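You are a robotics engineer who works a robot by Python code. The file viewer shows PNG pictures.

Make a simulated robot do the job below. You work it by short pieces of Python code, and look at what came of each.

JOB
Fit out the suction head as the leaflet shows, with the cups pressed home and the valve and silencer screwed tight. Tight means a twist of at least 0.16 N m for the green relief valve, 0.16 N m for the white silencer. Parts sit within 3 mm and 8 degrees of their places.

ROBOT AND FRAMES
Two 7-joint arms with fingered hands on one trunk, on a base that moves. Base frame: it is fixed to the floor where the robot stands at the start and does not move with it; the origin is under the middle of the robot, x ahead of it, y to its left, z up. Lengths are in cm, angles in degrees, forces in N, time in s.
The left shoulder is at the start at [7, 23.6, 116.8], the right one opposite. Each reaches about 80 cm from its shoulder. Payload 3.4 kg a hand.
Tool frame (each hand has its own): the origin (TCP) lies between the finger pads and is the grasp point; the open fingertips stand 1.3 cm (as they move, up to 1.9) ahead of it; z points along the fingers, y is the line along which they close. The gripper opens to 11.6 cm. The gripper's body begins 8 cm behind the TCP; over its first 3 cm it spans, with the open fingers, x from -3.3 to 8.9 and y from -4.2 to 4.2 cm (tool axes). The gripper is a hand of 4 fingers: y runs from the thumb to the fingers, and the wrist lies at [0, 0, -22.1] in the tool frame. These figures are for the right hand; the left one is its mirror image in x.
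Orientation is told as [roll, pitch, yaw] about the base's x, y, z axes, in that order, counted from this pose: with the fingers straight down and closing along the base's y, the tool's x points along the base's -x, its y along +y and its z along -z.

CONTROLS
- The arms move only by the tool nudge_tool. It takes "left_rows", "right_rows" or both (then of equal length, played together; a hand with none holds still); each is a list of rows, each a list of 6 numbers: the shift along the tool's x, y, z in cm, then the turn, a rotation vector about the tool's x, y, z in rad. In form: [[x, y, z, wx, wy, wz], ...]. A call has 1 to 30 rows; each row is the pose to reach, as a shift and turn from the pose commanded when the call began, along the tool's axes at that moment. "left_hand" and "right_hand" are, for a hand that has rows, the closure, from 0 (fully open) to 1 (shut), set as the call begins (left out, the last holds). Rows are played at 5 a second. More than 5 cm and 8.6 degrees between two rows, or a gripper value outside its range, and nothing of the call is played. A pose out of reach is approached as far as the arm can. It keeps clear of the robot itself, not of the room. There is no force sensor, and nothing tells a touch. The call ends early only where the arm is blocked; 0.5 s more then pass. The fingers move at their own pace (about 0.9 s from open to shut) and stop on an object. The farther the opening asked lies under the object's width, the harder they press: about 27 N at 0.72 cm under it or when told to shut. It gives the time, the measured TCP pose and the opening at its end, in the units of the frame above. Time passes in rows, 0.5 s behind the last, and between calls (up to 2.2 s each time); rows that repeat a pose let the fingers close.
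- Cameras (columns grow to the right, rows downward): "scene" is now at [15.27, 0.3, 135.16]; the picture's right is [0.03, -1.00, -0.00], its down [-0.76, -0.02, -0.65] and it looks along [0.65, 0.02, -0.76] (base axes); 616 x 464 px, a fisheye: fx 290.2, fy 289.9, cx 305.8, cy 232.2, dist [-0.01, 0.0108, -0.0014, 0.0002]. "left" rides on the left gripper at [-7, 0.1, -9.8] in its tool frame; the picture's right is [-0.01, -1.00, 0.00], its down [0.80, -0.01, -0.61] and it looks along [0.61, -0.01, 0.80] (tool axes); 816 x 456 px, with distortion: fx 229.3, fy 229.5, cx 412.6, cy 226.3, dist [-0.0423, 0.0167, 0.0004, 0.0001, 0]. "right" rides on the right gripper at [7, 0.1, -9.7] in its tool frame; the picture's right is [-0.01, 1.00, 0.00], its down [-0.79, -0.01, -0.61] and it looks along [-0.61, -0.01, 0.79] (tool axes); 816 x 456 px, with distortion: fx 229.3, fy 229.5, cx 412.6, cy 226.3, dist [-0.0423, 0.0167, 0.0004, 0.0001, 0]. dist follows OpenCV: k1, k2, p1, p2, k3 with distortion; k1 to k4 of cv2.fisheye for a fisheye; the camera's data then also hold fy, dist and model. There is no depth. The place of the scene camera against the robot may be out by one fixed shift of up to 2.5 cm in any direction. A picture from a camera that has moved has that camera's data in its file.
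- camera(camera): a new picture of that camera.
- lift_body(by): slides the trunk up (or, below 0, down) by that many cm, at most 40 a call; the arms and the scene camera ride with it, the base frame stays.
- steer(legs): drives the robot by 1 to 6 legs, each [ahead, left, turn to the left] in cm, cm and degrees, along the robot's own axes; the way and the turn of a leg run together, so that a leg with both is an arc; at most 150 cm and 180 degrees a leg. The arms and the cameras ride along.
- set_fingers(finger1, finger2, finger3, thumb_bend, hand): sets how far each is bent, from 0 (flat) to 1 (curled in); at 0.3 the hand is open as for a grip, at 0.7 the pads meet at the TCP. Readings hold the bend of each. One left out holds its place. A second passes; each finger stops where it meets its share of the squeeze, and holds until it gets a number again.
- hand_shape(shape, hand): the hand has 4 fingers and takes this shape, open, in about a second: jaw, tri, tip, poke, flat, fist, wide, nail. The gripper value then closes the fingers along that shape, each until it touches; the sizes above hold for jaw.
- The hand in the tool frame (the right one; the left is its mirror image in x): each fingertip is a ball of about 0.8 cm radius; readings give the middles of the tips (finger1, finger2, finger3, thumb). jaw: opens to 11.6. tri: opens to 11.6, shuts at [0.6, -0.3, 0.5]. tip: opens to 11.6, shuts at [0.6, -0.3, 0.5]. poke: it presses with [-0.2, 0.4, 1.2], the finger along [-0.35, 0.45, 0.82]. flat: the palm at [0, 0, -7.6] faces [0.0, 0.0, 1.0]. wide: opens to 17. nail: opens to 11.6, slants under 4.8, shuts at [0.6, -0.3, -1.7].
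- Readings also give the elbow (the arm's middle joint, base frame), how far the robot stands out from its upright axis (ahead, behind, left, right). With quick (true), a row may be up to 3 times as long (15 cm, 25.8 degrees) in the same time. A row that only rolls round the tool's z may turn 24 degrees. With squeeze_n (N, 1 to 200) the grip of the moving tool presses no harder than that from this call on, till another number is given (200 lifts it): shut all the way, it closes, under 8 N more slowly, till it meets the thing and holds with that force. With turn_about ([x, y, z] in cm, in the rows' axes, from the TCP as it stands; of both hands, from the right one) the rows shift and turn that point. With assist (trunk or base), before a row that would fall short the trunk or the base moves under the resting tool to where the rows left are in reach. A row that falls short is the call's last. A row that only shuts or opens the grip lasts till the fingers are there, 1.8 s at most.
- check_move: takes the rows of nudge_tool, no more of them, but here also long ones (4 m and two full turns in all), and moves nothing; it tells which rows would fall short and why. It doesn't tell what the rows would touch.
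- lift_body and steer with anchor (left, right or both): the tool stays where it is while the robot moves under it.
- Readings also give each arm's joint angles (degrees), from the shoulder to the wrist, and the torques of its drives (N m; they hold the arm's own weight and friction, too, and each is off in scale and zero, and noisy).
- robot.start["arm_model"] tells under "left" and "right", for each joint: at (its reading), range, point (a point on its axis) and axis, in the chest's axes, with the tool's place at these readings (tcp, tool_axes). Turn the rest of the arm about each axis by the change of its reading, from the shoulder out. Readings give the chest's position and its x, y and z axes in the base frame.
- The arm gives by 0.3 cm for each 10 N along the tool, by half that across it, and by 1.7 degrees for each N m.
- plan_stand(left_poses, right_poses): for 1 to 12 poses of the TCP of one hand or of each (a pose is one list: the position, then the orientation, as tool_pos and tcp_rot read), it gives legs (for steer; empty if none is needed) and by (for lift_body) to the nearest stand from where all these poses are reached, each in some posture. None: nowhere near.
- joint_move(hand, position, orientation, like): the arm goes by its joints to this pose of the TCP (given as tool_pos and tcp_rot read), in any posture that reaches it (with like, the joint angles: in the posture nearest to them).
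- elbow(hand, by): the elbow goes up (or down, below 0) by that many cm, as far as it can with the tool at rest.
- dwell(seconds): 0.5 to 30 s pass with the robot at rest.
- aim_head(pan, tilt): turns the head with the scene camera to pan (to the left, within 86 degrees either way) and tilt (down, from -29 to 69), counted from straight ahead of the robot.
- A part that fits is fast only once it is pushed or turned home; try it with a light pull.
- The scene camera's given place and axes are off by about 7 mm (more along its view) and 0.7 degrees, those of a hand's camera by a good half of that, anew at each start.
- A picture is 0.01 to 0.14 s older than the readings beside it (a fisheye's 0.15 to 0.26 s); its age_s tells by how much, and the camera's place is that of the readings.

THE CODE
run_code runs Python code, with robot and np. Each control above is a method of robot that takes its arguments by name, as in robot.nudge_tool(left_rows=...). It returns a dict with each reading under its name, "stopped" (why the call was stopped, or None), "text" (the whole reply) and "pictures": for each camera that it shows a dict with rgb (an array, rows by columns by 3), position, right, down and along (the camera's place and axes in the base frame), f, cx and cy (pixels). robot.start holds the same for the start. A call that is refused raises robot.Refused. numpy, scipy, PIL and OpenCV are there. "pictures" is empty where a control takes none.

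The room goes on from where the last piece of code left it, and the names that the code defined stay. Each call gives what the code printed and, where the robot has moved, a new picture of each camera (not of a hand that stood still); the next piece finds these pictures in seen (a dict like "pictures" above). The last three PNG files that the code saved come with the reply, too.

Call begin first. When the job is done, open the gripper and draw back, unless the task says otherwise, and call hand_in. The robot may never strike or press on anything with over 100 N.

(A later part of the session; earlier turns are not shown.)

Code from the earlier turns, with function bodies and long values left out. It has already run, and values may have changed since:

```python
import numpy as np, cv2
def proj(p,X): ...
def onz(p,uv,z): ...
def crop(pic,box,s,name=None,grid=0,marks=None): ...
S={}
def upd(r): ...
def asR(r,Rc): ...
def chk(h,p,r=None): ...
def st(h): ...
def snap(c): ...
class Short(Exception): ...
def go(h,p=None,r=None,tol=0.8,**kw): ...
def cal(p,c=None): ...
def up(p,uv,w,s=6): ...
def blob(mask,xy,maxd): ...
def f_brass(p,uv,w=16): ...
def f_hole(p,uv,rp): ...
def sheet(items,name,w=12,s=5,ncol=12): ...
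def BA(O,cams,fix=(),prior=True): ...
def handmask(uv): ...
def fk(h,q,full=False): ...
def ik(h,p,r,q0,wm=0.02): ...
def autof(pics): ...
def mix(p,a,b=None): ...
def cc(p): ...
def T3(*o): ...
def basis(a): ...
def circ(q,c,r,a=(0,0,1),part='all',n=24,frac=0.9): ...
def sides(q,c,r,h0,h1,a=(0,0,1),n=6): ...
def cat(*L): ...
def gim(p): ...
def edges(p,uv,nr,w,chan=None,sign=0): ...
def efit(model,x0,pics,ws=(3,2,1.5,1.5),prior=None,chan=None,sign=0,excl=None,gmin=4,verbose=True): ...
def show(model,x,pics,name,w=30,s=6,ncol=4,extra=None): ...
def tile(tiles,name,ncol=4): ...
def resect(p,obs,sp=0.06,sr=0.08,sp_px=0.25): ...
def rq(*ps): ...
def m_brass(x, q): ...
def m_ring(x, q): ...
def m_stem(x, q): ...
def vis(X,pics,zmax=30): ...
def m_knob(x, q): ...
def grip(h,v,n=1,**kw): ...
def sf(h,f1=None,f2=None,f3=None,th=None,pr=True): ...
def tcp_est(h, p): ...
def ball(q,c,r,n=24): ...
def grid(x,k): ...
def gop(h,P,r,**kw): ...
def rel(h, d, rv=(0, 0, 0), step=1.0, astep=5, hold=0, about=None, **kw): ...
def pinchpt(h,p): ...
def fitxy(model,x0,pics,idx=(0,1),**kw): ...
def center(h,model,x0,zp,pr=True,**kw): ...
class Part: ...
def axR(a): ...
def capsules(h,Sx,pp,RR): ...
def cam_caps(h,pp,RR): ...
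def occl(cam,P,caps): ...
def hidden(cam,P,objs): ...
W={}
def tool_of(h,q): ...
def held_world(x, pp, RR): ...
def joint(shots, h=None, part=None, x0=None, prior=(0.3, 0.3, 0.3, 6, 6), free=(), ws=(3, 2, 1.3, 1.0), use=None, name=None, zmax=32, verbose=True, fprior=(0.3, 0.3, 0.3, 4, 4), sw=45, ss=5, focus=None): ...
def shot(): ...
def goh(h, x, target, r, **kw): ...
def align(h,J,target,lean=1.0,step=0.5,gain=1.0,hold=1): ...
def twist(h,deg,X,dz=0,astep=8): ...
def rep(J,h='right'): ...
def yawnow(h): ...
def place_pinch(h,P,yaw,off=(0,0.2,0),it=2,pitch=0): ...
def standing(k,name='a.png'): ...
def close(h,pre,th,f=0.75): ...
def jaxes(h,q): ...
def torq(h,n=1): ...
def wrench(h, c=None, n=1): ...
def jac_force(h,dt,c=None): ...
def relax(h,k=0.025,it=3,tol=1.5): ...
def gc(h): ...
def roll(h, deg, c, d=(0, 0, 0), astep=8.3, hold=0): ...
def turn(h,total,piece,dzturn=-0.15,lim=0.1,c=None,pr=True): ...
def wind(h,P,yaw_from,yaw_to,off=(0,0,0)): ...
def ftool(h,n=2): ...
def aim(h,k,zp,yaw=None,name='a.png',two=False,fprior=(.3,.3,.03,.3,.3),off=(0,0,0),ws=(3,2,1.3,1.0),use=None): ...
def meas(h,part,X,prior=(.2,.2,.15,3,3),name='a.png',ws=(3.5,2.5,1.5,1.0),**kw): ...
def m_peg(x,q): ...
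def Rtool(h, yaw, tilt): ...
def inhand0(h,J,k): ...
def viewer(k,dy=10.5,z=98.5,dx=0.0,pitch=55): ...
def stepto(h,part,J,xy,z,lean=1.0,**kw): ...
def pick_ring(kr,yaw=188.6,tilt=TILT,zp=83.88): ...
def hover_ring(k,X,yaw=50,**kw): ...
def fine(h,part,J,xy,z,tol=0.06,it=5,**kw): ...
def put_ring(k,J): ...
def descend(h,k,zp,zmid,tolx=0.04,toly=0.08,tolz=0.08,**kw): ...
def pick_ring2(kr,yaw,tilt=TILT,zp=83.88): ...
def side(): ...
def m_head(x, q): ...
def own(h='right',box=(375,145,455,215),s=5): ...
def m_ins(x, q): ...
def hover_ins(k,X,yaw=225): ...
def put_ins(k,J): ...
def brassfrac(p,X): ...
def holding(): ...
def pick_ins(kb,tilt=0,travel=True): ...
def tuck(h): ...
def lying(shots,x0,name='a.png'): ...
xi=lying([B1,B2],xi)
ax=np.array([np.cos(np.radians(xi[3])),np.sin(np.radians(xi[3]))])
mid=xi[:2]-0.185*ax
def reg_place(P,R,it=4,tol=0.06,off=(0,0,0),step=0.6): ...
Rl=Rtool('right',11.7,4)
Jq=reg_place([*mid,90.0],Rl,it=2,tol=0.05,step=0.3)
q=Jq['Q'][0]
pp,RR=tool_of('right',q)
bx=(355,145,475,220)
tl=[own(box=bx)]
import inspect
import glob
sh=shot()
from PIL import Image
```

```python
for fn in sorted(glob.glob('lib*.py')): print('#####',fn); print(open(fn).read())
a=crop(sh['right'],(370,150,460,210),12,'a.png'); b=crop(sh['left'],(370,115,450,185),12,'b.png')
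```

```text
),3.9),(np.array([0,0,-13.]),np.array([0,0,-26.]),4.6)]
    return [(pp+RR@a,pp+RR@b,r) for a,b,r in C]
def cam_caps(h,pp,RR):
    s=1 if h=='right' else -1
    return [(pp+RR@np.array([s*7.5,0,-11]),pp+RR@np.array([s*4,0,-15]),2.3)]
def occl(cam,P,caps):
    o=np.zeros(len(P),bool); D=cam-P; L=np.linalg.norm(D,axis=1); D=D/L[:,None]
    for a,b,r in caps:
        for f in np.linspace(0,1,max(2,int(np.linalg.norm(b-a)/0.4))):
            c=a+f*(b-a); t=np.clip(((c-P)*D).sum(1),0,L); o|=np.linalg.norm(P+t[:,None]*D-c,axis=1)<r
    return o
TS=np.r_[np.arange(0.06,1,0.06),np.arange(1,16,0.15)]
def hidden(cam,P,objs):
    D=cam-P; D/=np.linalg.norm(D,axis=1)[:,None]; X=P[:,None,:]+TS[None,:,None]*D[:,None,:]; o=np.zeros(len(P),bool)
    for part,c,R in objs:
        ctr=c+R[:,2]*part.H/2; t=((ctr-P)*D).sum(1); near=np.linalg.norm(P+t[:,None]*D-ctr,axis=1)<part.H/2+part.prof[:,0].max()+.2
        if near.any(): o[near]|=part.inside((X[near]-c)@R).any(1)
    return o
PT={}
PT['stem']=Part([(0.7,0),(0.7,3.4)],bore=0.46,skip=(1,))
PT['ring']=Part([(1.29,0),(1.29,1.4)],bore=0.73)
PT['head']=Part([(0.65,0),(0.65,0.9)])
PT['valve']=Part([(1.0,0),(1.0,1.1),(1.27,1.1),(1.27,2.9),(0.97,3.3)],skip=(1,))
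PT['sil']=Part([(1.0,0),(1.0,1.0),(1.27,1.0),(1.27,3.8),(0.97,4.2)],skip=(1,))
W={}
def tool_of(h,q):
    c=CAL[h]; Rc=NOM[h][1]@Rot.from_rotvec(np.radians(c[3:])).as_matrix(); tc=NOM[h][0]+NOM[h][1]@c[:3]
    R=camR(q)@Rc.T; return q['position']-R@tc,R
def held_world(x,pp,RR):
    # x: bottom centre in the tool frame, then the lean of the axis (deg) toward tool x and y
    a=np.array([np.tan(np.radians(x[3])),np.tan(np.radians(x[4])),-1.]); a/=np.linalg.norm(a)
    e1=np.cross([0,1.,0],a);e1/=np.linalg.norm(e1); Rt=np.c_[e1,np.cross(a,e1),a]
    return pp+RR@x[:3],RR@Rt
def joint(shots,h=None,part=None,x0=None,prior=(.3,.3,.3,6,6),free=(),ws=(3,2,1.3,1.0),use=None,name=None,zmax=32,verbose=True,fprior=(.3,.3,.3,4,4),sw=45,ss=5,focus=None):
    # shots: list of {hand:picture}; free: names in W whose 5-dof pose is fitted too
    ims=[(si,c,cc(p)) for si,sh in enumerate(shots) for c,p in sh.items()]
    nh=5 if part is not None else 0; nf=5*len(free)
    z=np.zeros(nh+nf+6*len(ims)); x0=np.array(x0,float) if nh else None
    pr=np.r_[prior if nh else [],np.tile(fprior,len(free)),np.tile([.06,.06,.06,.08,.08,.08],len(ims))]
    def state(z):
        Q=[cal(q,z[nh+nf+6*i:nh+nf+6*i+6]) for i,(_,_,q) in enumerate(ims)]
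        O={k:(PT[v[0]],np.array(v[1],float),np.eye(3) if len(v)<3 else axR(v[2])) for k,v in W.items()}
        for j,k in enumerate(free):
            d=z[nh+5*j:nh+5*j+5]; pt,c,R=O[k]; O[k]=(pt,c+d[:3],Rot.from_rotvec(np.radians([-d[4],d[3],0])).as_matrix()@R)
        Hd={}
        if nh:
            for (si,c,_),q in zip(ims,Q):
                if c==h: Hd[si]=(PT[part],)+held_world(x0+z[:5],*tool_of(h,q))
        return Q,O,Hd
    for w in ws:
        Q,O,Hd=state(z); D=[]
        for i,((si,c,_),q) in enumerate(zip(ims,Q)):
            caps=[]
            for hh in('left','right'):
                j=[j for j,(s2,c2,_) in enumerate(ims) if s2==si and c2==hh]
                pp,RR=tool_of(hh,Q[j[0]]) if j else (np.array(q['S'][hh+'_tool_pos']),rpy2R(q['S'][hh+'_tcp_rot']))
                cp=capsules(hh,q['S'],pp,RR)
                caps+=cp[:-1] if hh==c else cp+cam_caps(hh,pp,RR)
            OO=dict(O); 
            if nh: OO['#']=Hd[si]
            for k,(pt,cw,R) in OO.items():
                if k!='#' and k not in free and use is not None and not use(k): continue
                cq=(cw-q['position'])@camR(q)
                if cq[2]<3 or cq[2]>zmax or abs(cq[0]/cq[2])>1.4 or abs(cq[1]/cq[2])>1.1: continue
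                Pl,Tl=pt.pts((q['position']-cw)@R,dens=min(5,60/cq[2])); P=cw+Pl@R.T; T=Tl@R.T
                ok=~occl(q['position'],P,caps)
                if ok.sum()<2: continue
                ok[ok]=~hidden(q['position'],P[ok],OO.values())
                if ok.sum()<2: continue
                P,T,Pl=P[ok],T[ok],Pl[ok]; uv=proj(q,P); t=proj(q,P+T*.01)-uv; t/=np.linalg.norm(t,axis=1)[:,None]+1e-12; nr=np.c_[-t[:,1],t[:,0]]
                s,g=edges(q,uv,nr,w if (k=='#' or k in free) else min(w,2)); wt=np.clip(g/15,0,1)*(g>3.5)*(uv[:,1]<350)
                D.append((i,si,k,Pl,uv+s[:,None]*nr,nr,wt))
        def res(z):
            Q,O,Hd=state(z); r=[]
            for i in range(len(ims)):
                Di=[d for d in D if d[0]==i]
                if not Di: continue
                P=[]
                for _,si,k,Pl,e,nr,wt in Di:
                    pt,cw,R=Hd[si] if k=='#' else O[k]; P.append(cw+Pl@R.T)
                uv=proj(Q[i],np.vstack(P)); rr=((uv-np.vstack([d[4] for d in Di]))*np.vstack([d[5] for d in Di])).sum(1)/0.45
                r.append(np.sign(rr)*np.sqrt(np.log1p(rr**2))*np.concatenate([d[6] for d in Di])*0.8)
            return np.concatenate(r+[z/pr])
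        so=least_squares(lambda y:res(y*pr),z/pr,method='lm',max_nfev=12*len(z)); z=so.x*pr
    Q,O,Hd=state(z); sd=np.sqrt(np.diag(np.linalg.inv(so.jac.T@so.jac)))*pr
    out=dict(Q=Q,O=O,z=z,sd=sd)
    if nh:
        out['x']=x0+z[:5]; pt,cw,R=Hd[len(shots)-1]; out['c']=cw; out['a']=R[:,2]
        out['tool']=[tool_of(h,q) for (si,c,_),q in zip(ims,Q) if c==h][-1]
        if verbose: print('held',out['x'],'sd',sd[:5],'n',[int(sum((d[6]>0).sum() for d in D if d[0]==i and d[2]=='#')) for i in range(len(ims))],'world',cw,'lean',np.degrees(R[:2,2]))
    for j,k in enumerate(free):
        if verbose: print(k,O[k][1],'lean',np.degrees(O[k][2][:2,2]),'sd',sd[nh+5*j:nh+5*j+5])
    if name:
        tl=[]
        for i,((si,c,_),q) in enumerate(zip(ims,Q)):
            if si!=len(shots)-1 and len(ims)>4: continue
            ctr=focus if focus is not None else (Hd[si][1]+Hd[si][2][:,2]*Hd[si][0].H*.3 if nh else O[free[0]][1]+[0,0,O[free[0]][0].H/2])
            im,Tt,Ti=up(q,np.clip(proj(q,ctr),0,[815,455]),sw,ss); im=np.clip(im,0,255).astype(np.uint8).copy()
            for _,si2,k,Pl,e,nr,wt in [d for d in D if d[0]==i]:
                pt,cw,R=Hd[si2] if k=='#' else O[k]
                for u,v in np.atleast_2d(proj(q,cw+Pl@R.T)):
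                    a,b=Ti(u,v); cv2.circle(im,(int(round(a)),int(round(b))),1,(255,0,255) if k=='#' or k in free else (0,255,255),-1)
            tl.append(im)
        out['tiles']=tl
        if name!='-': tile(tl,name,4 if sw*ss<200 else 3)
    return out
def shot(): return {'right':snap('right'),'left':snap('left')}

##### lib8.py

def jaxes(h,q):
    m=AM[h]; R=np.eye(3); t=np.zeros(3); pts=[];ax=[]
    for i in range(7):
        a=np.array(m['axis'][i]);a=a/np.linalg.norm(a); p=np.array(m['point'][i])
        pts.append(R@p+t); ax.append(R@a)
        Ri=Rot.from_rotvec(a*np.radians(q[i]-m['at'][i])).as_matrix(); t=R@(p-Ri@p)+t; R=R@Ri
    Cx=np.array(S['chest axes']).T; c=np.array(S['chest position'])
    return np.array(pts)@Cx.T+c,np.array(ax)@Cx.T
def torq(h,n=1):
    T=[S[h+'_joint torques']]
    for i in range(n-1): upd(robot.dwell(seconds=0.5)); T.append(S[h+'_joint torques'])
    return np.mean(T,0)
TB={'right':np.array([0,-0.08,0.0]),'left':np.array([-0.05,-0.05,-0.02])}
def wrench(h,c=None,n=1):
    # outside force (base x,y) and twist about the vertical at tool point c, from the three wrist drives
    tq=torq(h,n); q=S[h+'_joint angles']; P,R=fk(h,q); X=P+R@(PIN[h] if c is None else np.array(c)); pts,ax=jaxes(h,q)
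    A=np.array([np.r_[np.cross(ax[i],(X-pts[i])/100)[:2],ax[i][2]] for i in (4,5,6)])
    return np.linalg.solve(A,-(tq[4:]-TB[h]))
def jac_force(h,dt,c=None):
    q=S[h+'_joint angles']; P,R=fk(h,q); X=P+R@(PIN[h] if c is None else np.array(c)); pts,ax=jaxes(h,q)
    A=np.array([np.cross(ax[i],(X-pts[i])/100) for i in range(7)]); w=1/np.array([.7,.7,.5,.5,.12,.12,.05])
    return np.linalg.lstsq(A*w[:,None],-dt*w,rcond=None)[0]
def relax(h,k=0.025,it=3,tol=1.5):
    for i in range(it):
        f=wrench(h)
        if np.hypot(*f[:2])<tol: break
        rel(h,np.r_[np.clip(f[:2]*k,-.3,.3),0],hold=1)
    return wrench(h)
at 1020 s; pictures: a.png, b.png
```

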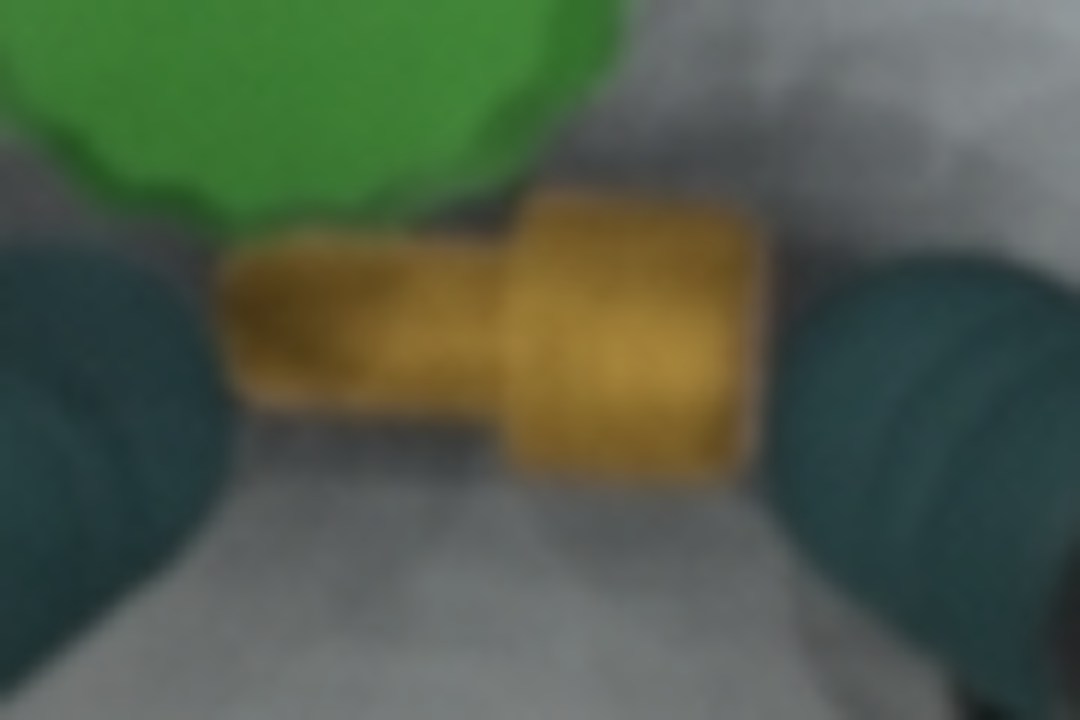

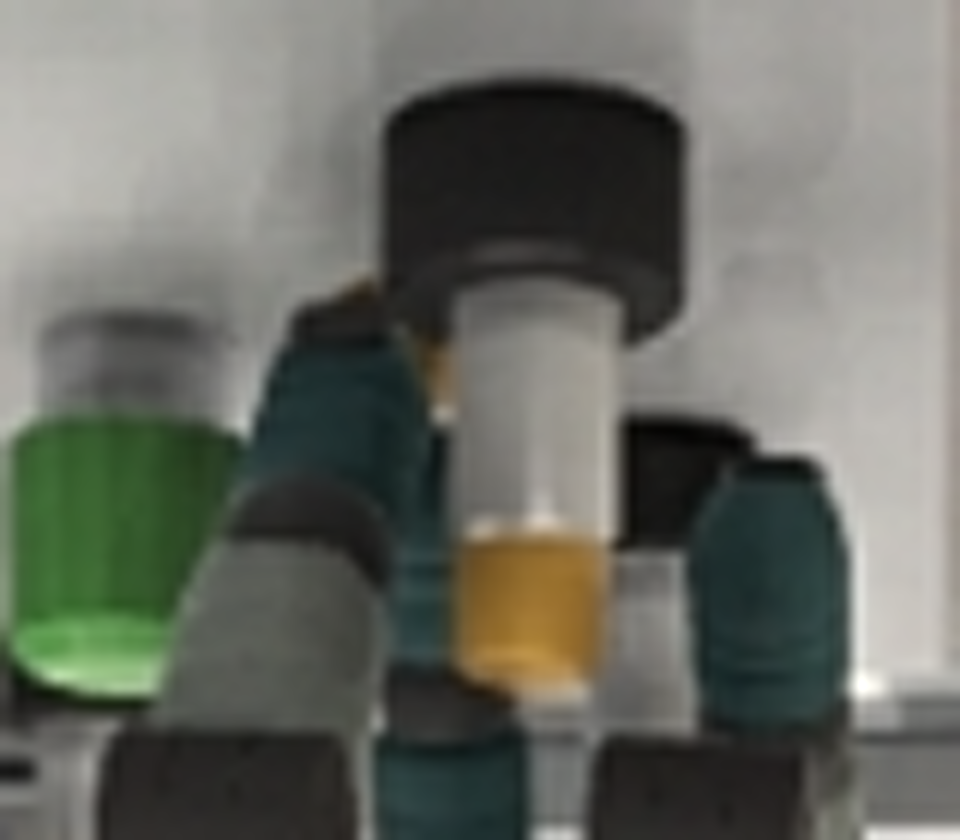

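```python
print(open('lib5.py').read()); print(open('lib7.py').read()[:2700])
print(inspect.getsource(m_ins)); print(xi, mid, ax)
x2=lying([sh],xi); print(x2)
```

```text
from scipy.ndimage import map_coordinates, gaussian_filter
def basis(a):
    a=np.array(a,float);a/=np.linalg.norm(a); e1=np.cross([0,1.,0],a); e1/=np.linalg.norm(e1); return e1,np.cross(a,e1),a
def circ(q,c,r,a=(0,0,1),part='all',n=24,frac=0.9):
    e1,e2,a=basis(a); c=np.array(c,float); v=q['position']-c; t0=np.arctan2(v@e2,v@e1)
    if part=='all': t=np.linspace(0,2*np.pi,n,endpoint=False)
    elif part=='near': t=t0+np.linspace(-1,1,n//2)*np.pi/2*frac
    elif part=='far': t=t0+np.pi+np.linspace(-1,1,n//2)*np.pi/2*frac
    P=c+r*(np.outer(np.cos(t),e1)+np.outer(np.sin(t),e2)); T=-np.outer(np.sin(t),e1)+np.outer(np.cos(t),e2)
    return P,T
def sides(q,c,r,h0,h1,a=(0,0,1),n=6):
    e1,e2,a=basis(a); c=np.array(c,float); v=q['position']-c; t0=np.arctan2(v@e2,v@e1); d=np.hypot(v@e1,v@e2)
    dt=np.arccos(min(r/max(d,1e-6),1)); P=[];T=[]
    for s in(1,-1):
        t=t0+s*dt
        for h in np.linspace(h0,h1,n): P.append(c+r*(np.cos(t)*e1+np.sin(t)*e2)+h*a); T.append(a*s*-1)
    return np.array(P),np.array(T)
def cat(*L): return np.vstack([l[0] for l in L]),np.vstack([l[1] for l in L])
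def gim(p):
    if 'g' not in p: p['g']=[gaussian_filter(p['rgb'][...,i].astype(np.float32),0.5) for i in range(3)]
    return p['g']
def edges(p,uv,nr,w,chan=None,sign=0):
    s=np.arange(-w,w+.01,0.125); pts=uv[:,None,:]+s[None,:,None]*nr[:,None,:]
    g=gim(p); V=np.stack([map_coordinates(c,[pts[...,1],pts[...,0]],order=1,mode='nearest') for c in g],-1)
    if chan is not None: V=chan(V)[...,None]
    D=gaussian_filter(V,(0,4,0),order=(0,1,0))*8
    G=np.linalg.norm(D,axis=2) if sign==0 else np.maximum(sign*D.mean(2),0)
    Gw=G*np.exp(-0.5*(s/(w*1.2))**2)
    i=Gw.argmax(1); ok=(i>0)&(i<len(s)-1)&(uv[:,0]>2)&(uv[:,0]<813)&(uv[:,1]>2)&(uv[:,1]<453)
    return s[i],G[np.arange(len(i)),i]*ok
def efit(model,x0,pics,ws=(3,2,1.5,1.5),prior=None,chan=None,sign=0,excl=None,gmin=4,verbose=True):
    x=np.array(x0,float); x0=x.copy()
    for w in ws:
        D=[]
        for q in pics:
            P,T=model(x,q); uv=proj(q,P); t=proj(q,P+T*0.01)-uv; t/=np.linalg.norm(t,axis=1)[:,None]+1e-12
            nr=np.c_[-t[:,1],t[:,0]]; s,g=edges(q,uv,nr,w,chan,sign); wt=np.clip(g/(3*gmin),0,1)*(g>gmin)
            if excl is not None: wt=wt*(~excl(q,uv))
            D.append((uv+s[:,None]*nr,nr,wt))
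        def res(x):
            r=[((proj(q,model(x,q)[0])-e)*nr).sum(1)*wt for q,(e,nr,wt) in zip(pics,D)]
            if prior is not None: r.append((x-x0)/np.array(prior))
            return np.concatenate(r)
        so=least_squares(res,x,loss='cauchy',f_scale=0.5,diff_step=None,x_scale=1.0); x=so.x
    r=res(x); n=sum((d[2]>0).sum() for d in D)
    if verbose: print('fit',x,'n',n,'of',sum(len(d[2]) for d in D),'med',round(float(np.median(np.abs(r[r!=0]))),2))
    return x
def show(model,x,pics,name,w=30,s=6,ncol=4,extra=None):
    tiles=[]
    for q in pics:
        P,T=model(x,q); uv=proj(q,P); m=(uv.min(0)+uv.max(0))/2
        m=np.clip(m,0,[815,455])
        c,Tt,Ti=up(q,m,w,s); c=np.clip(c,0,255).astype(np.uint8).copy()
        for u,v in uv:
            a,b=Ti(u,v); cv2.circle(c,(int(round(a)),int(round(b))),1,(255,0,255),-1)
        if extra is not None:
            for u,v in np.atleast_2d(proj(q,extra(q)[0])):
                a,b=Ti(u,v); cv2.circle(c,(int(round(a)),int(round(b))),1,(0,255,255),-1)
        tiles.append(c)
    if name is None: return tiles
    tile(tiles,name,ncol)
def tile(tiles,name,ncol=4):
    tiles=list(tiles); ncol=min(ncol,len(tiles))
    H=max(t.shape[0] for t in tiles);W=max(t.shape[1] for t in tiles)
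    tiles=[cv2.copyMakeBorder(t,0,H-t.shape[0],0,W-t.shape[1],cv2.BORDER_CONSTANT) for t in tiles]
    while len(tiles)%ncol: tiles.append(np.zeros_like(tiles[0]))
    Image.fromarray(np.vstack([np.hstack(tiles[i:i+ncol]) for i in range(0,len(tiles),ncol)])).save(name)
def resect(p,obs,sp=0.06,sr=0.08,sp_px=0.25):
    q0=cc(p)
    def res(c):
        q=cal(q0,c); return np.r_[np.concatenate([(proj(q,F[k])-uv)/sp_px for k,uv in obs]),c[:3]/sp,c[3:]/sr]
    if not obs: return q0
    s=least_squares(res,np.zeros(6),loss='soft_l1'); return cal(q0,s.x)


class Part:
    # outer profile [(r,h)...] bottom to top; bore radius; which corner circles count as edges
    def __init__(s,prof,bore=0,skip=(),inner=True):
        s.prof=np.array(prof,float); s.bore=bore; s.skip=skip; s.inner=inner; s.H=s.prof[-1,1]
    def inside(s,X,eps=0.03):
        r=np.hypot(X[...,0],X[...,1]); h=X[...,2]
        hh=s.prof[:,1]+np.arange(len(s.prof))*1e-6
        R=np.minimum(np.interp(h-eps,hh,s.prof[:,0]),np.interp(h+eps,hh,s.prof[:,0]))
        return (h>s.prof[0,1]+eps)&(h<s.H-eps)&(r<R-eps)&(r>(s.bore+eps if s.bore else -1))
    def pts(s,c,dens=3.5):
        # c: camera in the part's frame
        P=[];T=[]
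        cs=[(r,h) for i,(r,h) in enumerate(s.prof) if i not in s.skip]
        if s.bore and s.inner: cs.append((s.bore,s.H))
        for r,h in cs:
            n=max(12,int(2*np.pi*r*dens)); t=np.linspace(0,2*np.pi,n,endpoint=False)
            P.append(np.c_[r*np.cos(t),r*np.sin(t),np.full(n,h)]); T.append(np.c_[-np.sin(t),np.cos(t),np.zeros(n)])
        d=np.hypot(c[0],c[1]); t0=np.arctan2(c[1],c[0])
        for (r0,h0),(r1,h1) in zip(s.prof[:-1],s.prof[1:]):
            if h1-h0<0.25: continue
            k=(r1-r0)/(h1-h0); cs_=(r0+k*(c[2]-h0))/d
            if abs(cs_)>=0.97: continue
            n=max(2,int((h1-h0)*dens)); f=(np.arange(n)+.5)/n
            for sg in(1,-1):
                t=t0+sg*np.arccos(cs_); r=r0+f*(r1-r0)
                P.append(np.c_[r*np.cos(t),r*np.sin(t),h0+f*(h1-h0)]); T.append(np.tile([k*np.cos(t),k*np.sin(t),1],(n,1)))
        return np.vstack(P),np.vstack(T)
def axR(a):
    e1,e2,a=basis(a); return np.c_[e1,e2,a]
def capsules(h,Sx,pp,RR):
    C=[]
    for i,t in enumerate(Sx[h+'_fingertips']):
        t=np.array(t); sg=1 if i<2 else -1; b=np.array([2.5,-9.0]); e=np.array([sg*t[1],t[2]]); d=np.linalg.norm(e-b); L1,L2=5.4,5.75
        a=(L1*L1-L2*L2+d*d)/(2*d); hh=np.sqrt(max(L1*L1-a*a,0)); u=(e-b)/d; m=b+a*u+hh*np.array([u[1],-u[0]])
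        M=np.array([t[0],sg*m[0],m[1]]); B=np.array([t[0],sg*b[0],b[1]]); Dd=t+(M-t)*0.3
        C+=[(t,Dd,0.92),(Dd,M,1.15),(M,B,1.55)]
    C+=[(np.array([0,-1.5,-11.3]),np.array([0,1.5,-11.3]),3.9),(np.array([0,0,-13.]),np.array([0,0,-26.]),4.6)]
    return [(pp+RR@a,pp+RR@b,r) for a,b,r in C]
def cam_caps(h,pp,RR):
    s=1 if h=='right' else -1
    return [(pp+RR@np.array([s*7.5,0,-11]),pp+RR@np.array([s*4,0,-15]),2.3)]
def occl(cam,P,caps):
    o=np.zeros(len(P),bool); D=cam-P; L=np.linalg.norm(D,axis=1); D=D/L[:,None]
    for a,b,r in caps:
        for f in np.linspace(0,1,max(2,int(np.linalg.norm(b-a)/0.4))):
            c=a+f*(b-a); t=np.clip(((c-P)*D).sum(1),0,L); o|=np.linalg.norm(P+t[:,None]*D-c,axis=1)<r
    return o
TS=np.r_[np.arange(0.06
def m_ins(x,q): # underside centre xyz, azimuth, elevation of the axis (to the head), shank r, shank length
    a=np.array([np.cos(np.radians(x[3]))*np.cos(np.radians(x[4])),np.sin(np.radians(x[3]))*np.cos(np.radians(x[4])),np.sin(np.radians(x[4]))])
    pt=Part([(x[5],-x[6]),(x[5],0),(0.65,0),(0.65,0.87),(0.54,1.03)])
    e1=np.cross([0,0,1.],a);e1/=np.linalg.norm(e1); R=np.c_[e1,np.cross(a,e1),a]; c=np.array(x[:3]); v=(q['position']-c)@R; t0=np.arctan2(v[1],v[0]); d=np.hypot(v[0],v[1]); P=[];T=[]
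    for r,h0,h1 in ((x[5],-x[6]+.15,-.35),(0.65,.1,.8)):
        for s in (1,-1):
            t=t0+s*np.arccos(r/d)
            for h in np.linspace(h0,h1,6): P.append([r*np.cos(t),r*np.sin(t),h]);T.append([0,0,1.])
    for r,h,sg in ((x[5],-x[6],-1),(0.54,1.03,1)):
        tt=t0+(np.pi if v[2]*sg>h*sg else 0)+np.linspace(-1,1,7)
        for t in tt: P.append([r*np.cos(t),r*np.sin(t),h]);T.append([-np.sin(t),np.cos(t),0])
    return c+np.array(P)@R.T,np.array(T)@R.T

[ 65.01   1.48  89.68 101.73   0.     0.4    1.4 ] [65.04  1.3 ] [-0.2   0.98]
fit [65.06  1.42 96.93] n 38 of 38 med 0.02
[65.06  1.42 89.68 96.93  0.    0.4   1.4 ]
at 1020 s; pictures: a.png
```

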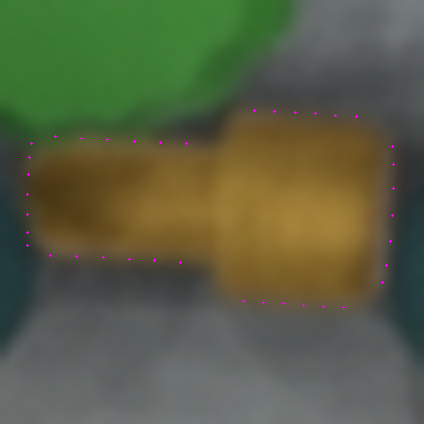

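```python
xi=x2.copy(); ax=np.array([np.cos(np.radians(xi[3])),np.sin(np.radians(xi[3]))]); mid=xi[:2]-0.185*ax
grip_=upd(robot.nudge_tool(right_rows=[[0,0,0,0,0,0]],squeeze_n=27))
sf('right',0.6,None,None,0.6); sf('right',0.6,None,0.88,0.6); sf('right',None,None,0.88,None)
Rl=Rtool('right',9,4)
Jq=reg_place([*mid,90.5],Rl,it=2)
Jq=reg_place([*mid,89.98],Rl,it=2,step=0.3)
sh=shot(); x2=lying([sh],xi,'c.png')
a=crop(sh['right'],(360,140,470,220),8); b=crop(sh['left'],(360,115,470,195),8); tile([a,b],'a.png',2)
print(S['right_joint torques'])
```

```text
{'finger1': 0.6, 'thumb_bend': 0.6} w 2.99 [0.6, 1.0, 0.85, 0.59] [[1.93, 2.21, 0.37], [-1.91, -1.79, -4.38], [-1.96, 1.11, -1.78], [1.79, -2.32, 0.45]]
{'finger1': 0.6, 'finger3': 0.88, 'thumb_bend': 0.6} w 2.99 [0.6, 1.0, 0.84, 0.59] [[1.93, 2.21, 0.37], [-1.91, -1.79, -4.38], [-1.86, 1.13, -1.52], [1.79, -2.32, 0.45]]
{'finger3': 0.88} w 2.99 [0.6, 1.0, 0.84, 0.59] [[1.93, 2.21, 0.37], [-1.91, -1.79, -4.38], [-1.86, 1.13, -1.52], [1.79, -2.32, 0.45]]
err [ 0.07 -0.2  -0.18] [ 0.    0.04 -2.66] [-0.14  0.17  0.  ]
err [-0.07 -0.08 -0.01] [ 0.11  0.01 -0.09] [-0.46  0.49 -0.01]
err [0.03 0.01 0.03] [0.1  0.05 0.13] [-0.2   0.1  -0.02]
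err [ 0.03  0.01 -0.5 ] [0.1  0.05 0.13] [-0.2   0.1  -0.02]
err [ 0.12  0.16 -0.  ] [ 0.01 -0.15  0.17] [-0.58 -0.16 -0.04]
err [-0.16 -0.   -0.05] [ 0.22 -0.05  0.02] [ 0.62 -0.44 -0.02]
fit [65.11  1.38 95.81] n 37 of 38 med 0.02
[10.76, -2.84, 4.5, 1.28, 0.16, -0.14, -0.01]
at 1026 s; pictures: scene, right, c.png, a.png
```

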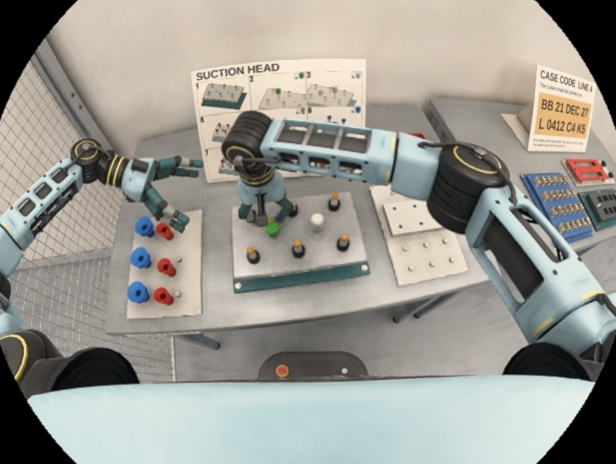

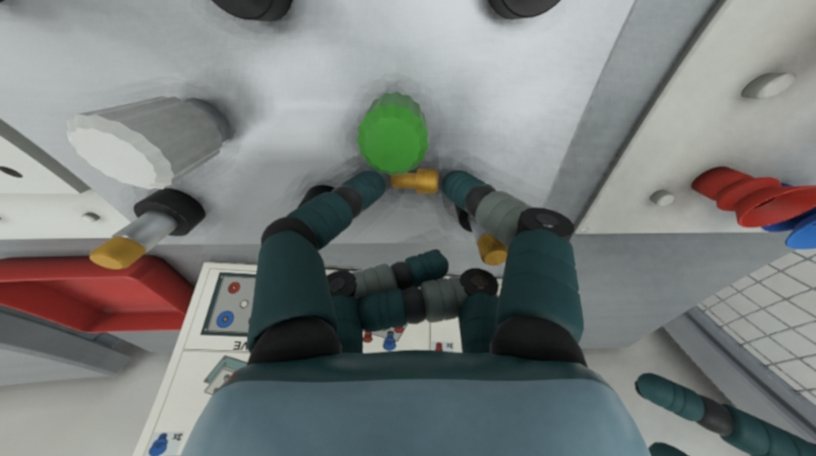

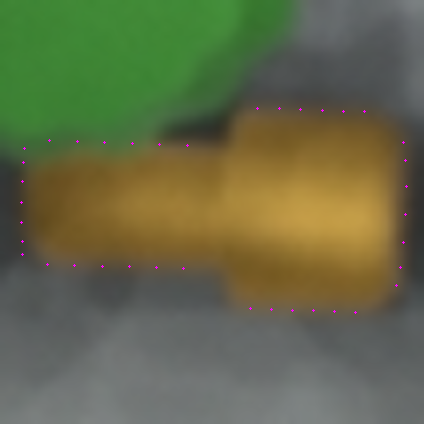

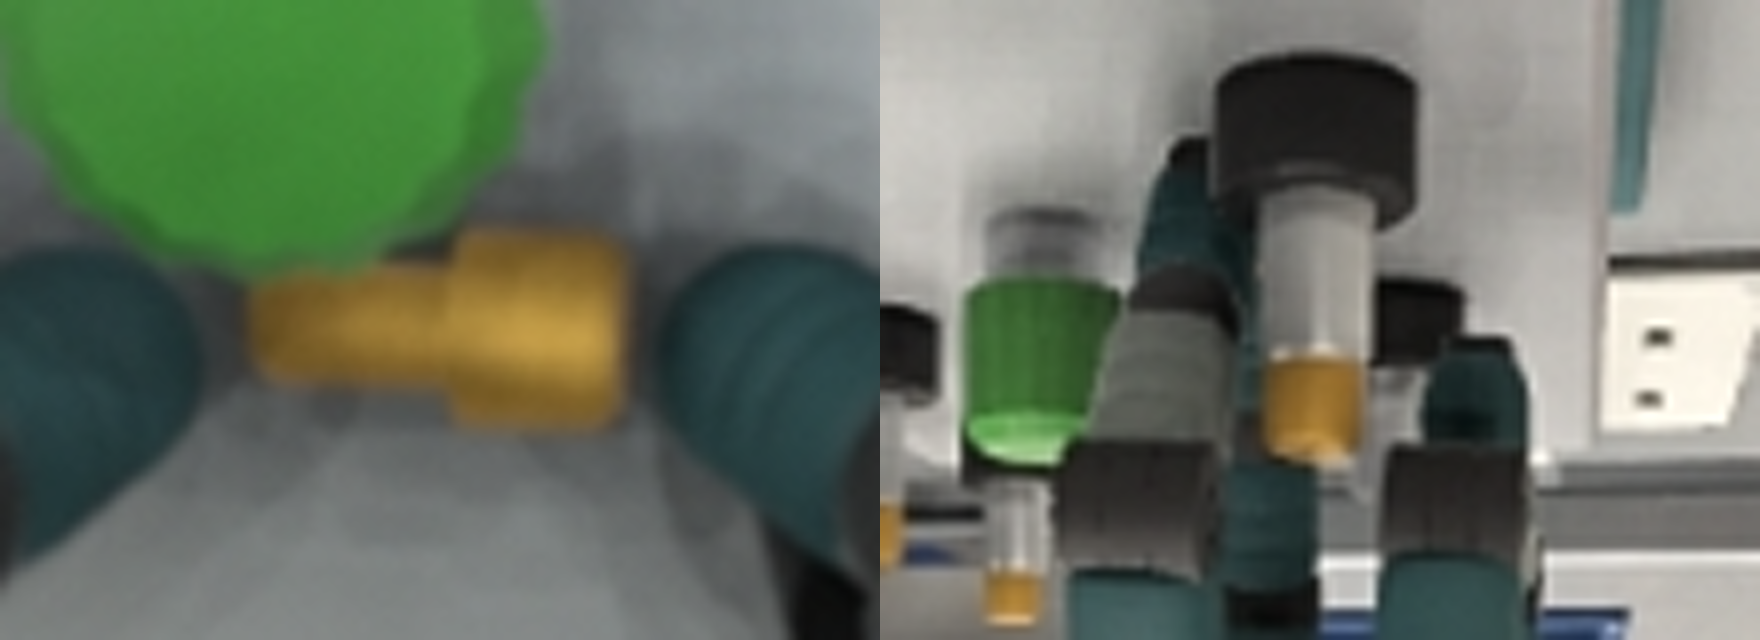

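```python
rel('right',[-0.05,0,-0.1],hold=1); print(S['right_joint torques'],S['right_tool_pos'])
T=[crop(snap('right'),(370,150,460,210),6)]
for b in (0.62,0.635,0.65):
    sf('right',b,None,None,b); print(S['right_joint torques']); T.append(crop(snap('right'),(370,150,460,210),6))
tile(T,'a.png',2)
```

```text
[9.51, -2.13, 3.93, 1.73, 0.21, -0.09, 0.02] [67.03, 1.55, 90.56]
{'finger1': 0.62, 'thumb_bend': 0.62} w 2.62 [0.63, 1.0, 0.84, 0.61] [[1.9, 1.87, 0.57], [-1.91, -1.79, -4.38], [-1.86, 1.13, -1.52], [1.97, -2.13, 0.48]]
[10.48, -1.55, 4.09, 1.05, -0.36, -0.06, -0.02]
{'finger1': 0.635, 'thumb_bend': 0.635} w 2.07 [0.62, 1.0, 0.84, 0.64] [[1.87, 1.99, 0.28], [-1.91, -1.79, -4.38], [-1.86, 1.13, -1.52], [1.44, -1.46, 0.32]]
[10.8, -2.85, 4.8, 1.19, -0.12, -0.31, -0.03]
{'finger1': 0.65, 'thumb_bend': 0.65} w 2.3 [0.6, 1.0, 0.84, 0.65] [[1.86, 2.14, 0.55], [-1.91, -1.79, -4.38], [-1.86, 1.13, -1.52], [1.97, -1.61, 0.54]]
[9.41, -0.52, 2.72, 0.49, -0.31, 0.59, -0.11]
at 1031 s; pictures: scene, right, a.png
```

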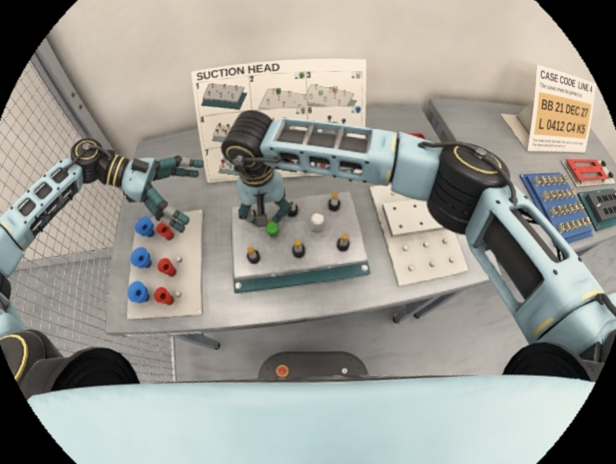

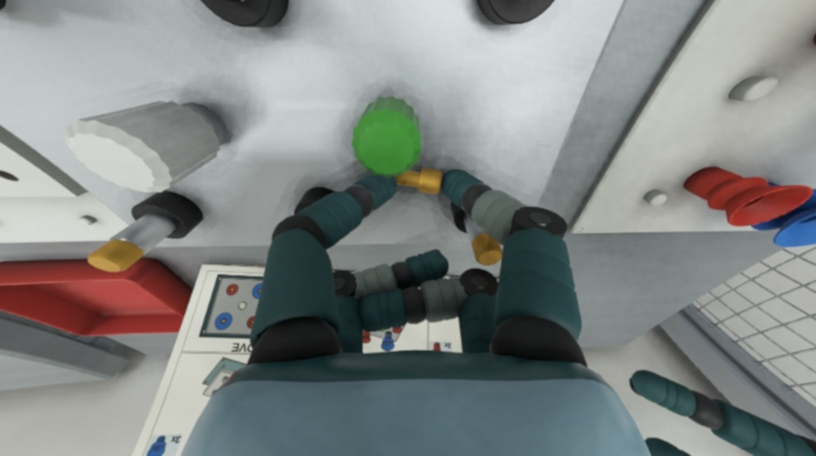

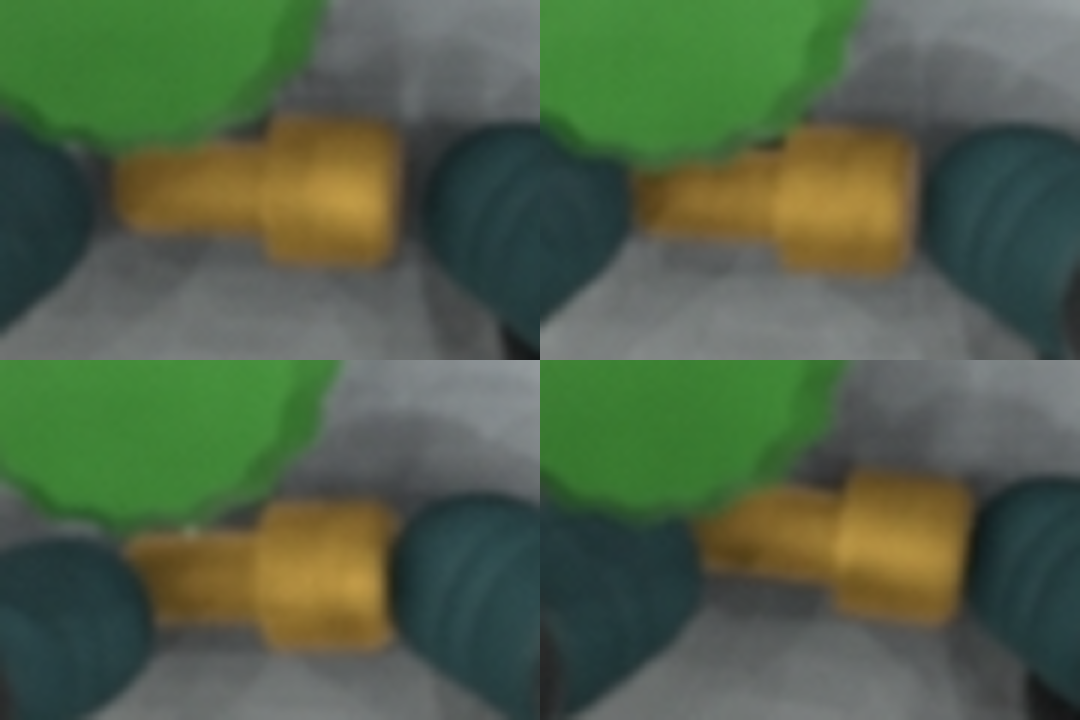

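```python
T=[]
for dz in (0.3,0.3,0.6):
    rel('right',[0,0,dz],step=0.15,hold=1); print(S['right_tool_pos'],S['right_width'],S['right_fingertips'],S['right_joint torques']); T.append(crop(snap('right'),(370,150,460,210),6))
T.append(crop(snap('left'),(360,120,450,180),6))
tile(T,'a.png',2)
```

```text
[66.89, 1.58, 90.75] 2.03 [[1.91, 1.8, 0.79], [-1.91, -1.79, -4.38], [-1.86, 1.13, -1.52], [2.0, -1.68, 0.43]] [10.68, -1.66, 4.42, 0.98, -0.09, 0.2, -0.06]
[66.87, 1.67, 91.05] 1.17 [[1.87, 1.14, 0.78], [-1.91, -1.79, -4.38], [-1.86, 1.13, -1.52], [1.77, -1.49, 0.59]] [12.1, -1.71, 5.42, 1.42, -0.05, -0.08, -0.06]
[67.0, 1.66, 91.66] 1.16 [[1.87, 1.14, 0.78], [-1.91, -1.79, -4.38], [-1.86, 1.13, -1.52], [1.77, -1.49, 0.59]] [12.29, -2.61, 5.57, 1.18, 0.01, 0.0, -0.05]
at 1035 s; pictures: scene, right, a.png
```

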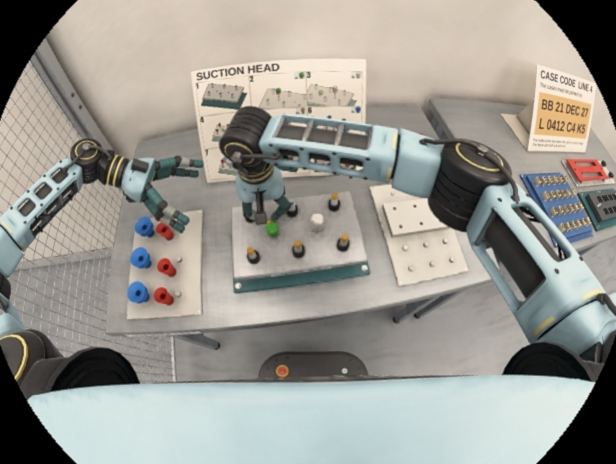

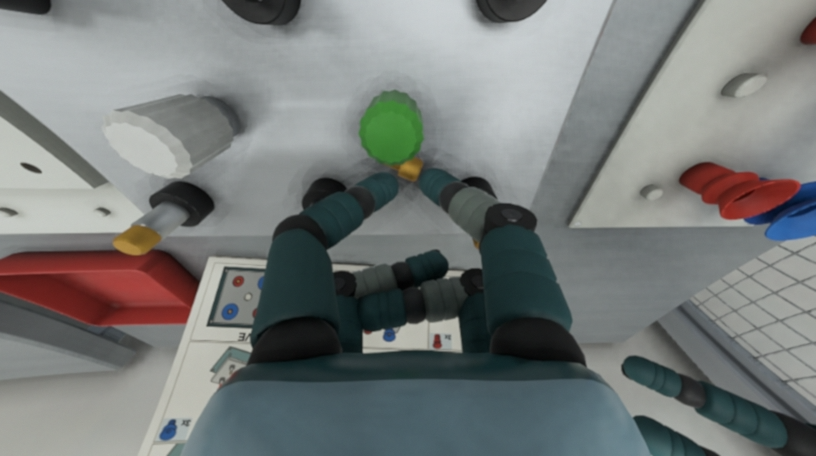

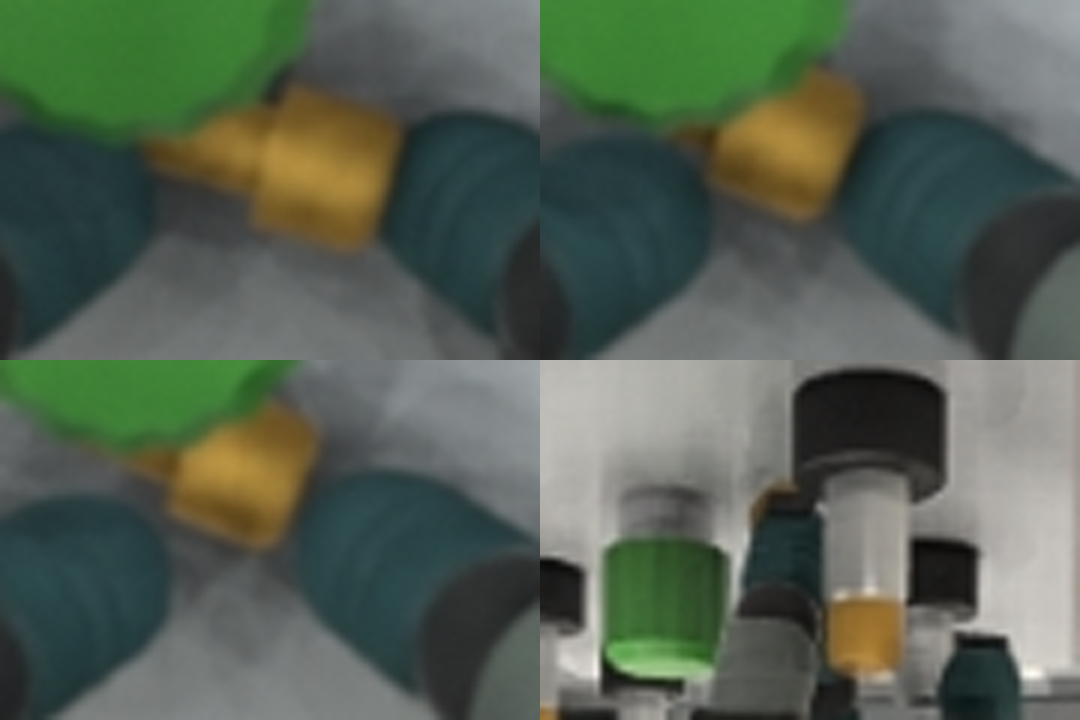

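```python
rel('right',[0,0,4.5],step=0.8,hold=1)
sf('right',0.55,None,None,0.55)
s1=shot()
gop('right',[66.5,3,96.2],Rtool('right',9,4),hold=1)
s2=shot()
T=[]
for s_ in (s1,s2):
    for c in ('right','left'):
        q=cc(s_[c]); uv=proj(q,[64.9,1,89.7]); T.append(crop(q,(uv[0]-40,uv[1]-30,uv[0]+40,uv[1]+30),7,grid=10))
tile(T,'a.png',2)
```

```text
{'finger1': 0.55, 'thumb_bend': 0.55} w 4.33 [0.56, 1.0, 0.84, 0.55] [[1.83, 2.83, 0.53], [-1.91, -1.79, -4.38], [-1.86, 1.13, -1.52], [1.83, -3.02, 0.54]]
right t 1038.3 pos [68.15, 3.34, 96.69] rot [0.0, -3.9, 8.9] w 4.5 q [79.3, -8.8, -85.3, 64.8, -105.8, 89.4, 154.3]
at 1038 s; pictures: scene, right, a.png
```

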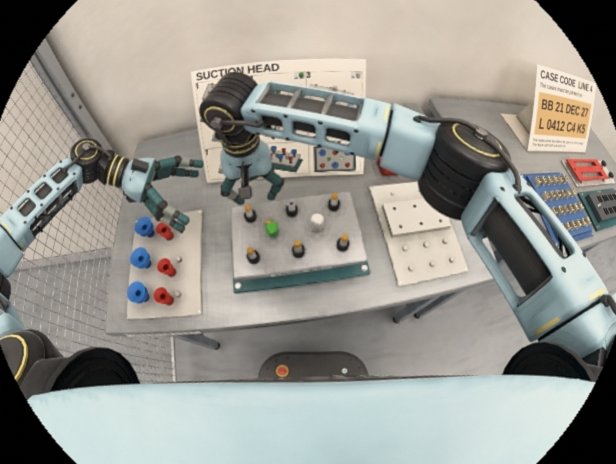

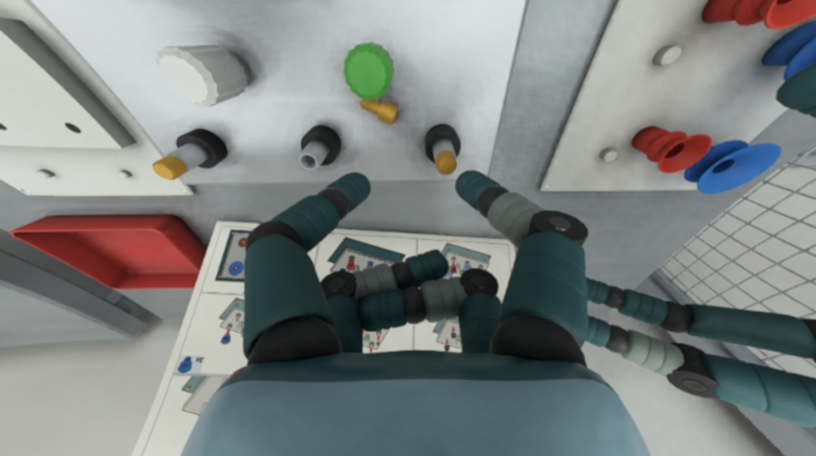

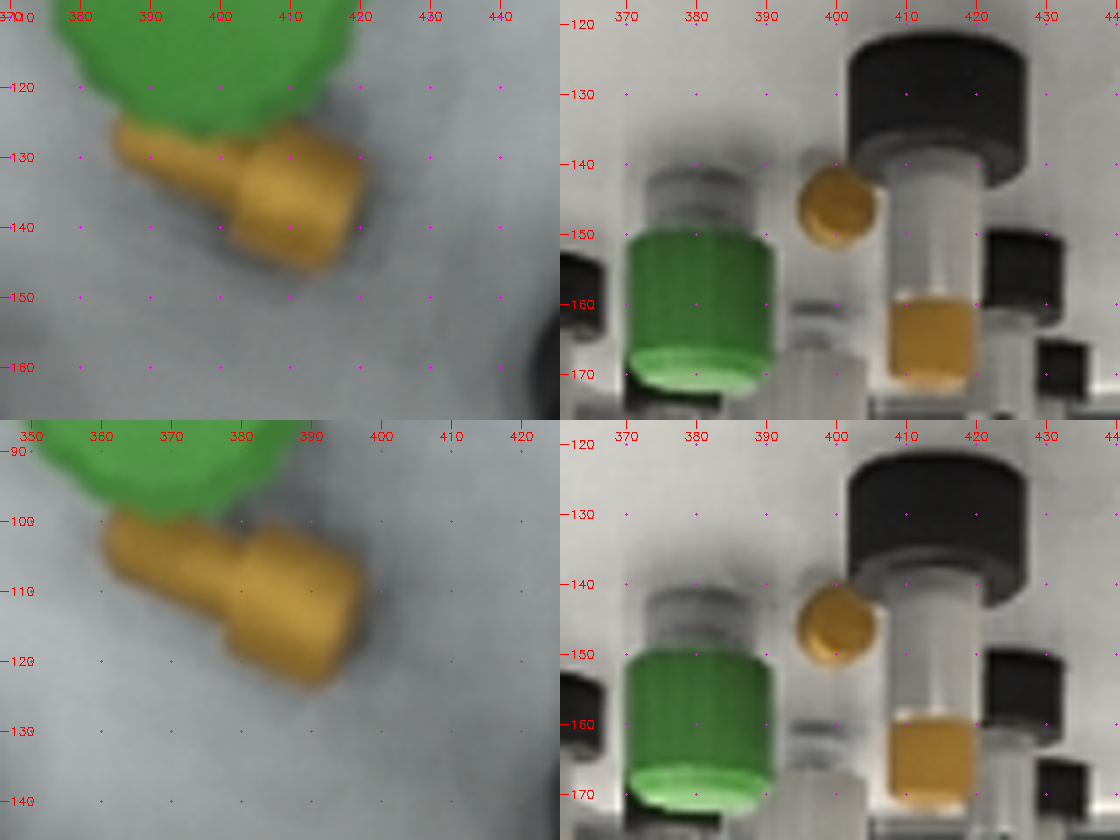

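```python
q=cc(s2['right']); A=onz(q,[(361,103),(394,116.5)],89.7); print(A)
az=np.degrees(np.arctan2(*(A[1]-A[0])[[1,0]])); u=(A[1]-A[0])/np.linalg.norm(A[1]-A[0]); c0=(A[0]+A[1])/2+0.185*u
xi=lying([s2],np.r_[c0[:2],89.7,az,0,0.4,1.4],'a.png')
Jq=joint([s1,s2],free=['rsBM'],fprior=(.02,.02,.02,.3,.3),verbose=False)
x3=fitxy(m_ins,xi,Jq['Q'][::2],idx=(0,1,2,3,4),ws=(2,1.5,1),excl=lambda q,uv: np.array([ (lambda c:c[1]>c[0]+10)(q['rgb'][int(v)-2,int(u)].astype(int)) for u,v in uv])); print(x3)
for k,v in W.items():
    if k in('valve','sil','sBL','sBM','rsBL','isBL'): print(k,v)
```

```text
[[64.26 -0.72 89.7 ]
 [64.82  1.54 89.7 ]]
fit [64.64  0.59 75.29] n 37 of 38 med 0.02
fit [64.75  0.58 89.33 75.53  2.84] n 54 of 76 med 0.0
[64.75  0.58 89.33 75.53  2.84  0.4   1.4 ]
sBL ('stem', [np.float64(66.36746225999168), np.float64(5.136659690421219), 89.06])
sBM ('stem', [np.float64(67.71430618160251), np.float64(-3.761992536226362), 89.06])
valve ('valve', [np.float64(62.294936366585056), np.float64(-0.030983181095012746), 89.13])
sil ('sil', [np.float64(63.64178028819588), np.float64(-8.929635407742595), 89.12])
rsBL ('ring', [np.float64(66.36746225999168), np.float64(5.136659690421219), 89.06])
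isBL ('ins', [np.float64(66.36746225999168), np.float64(5.136659690421219), 91.07])
at 1038 s; pictures: a.png
```

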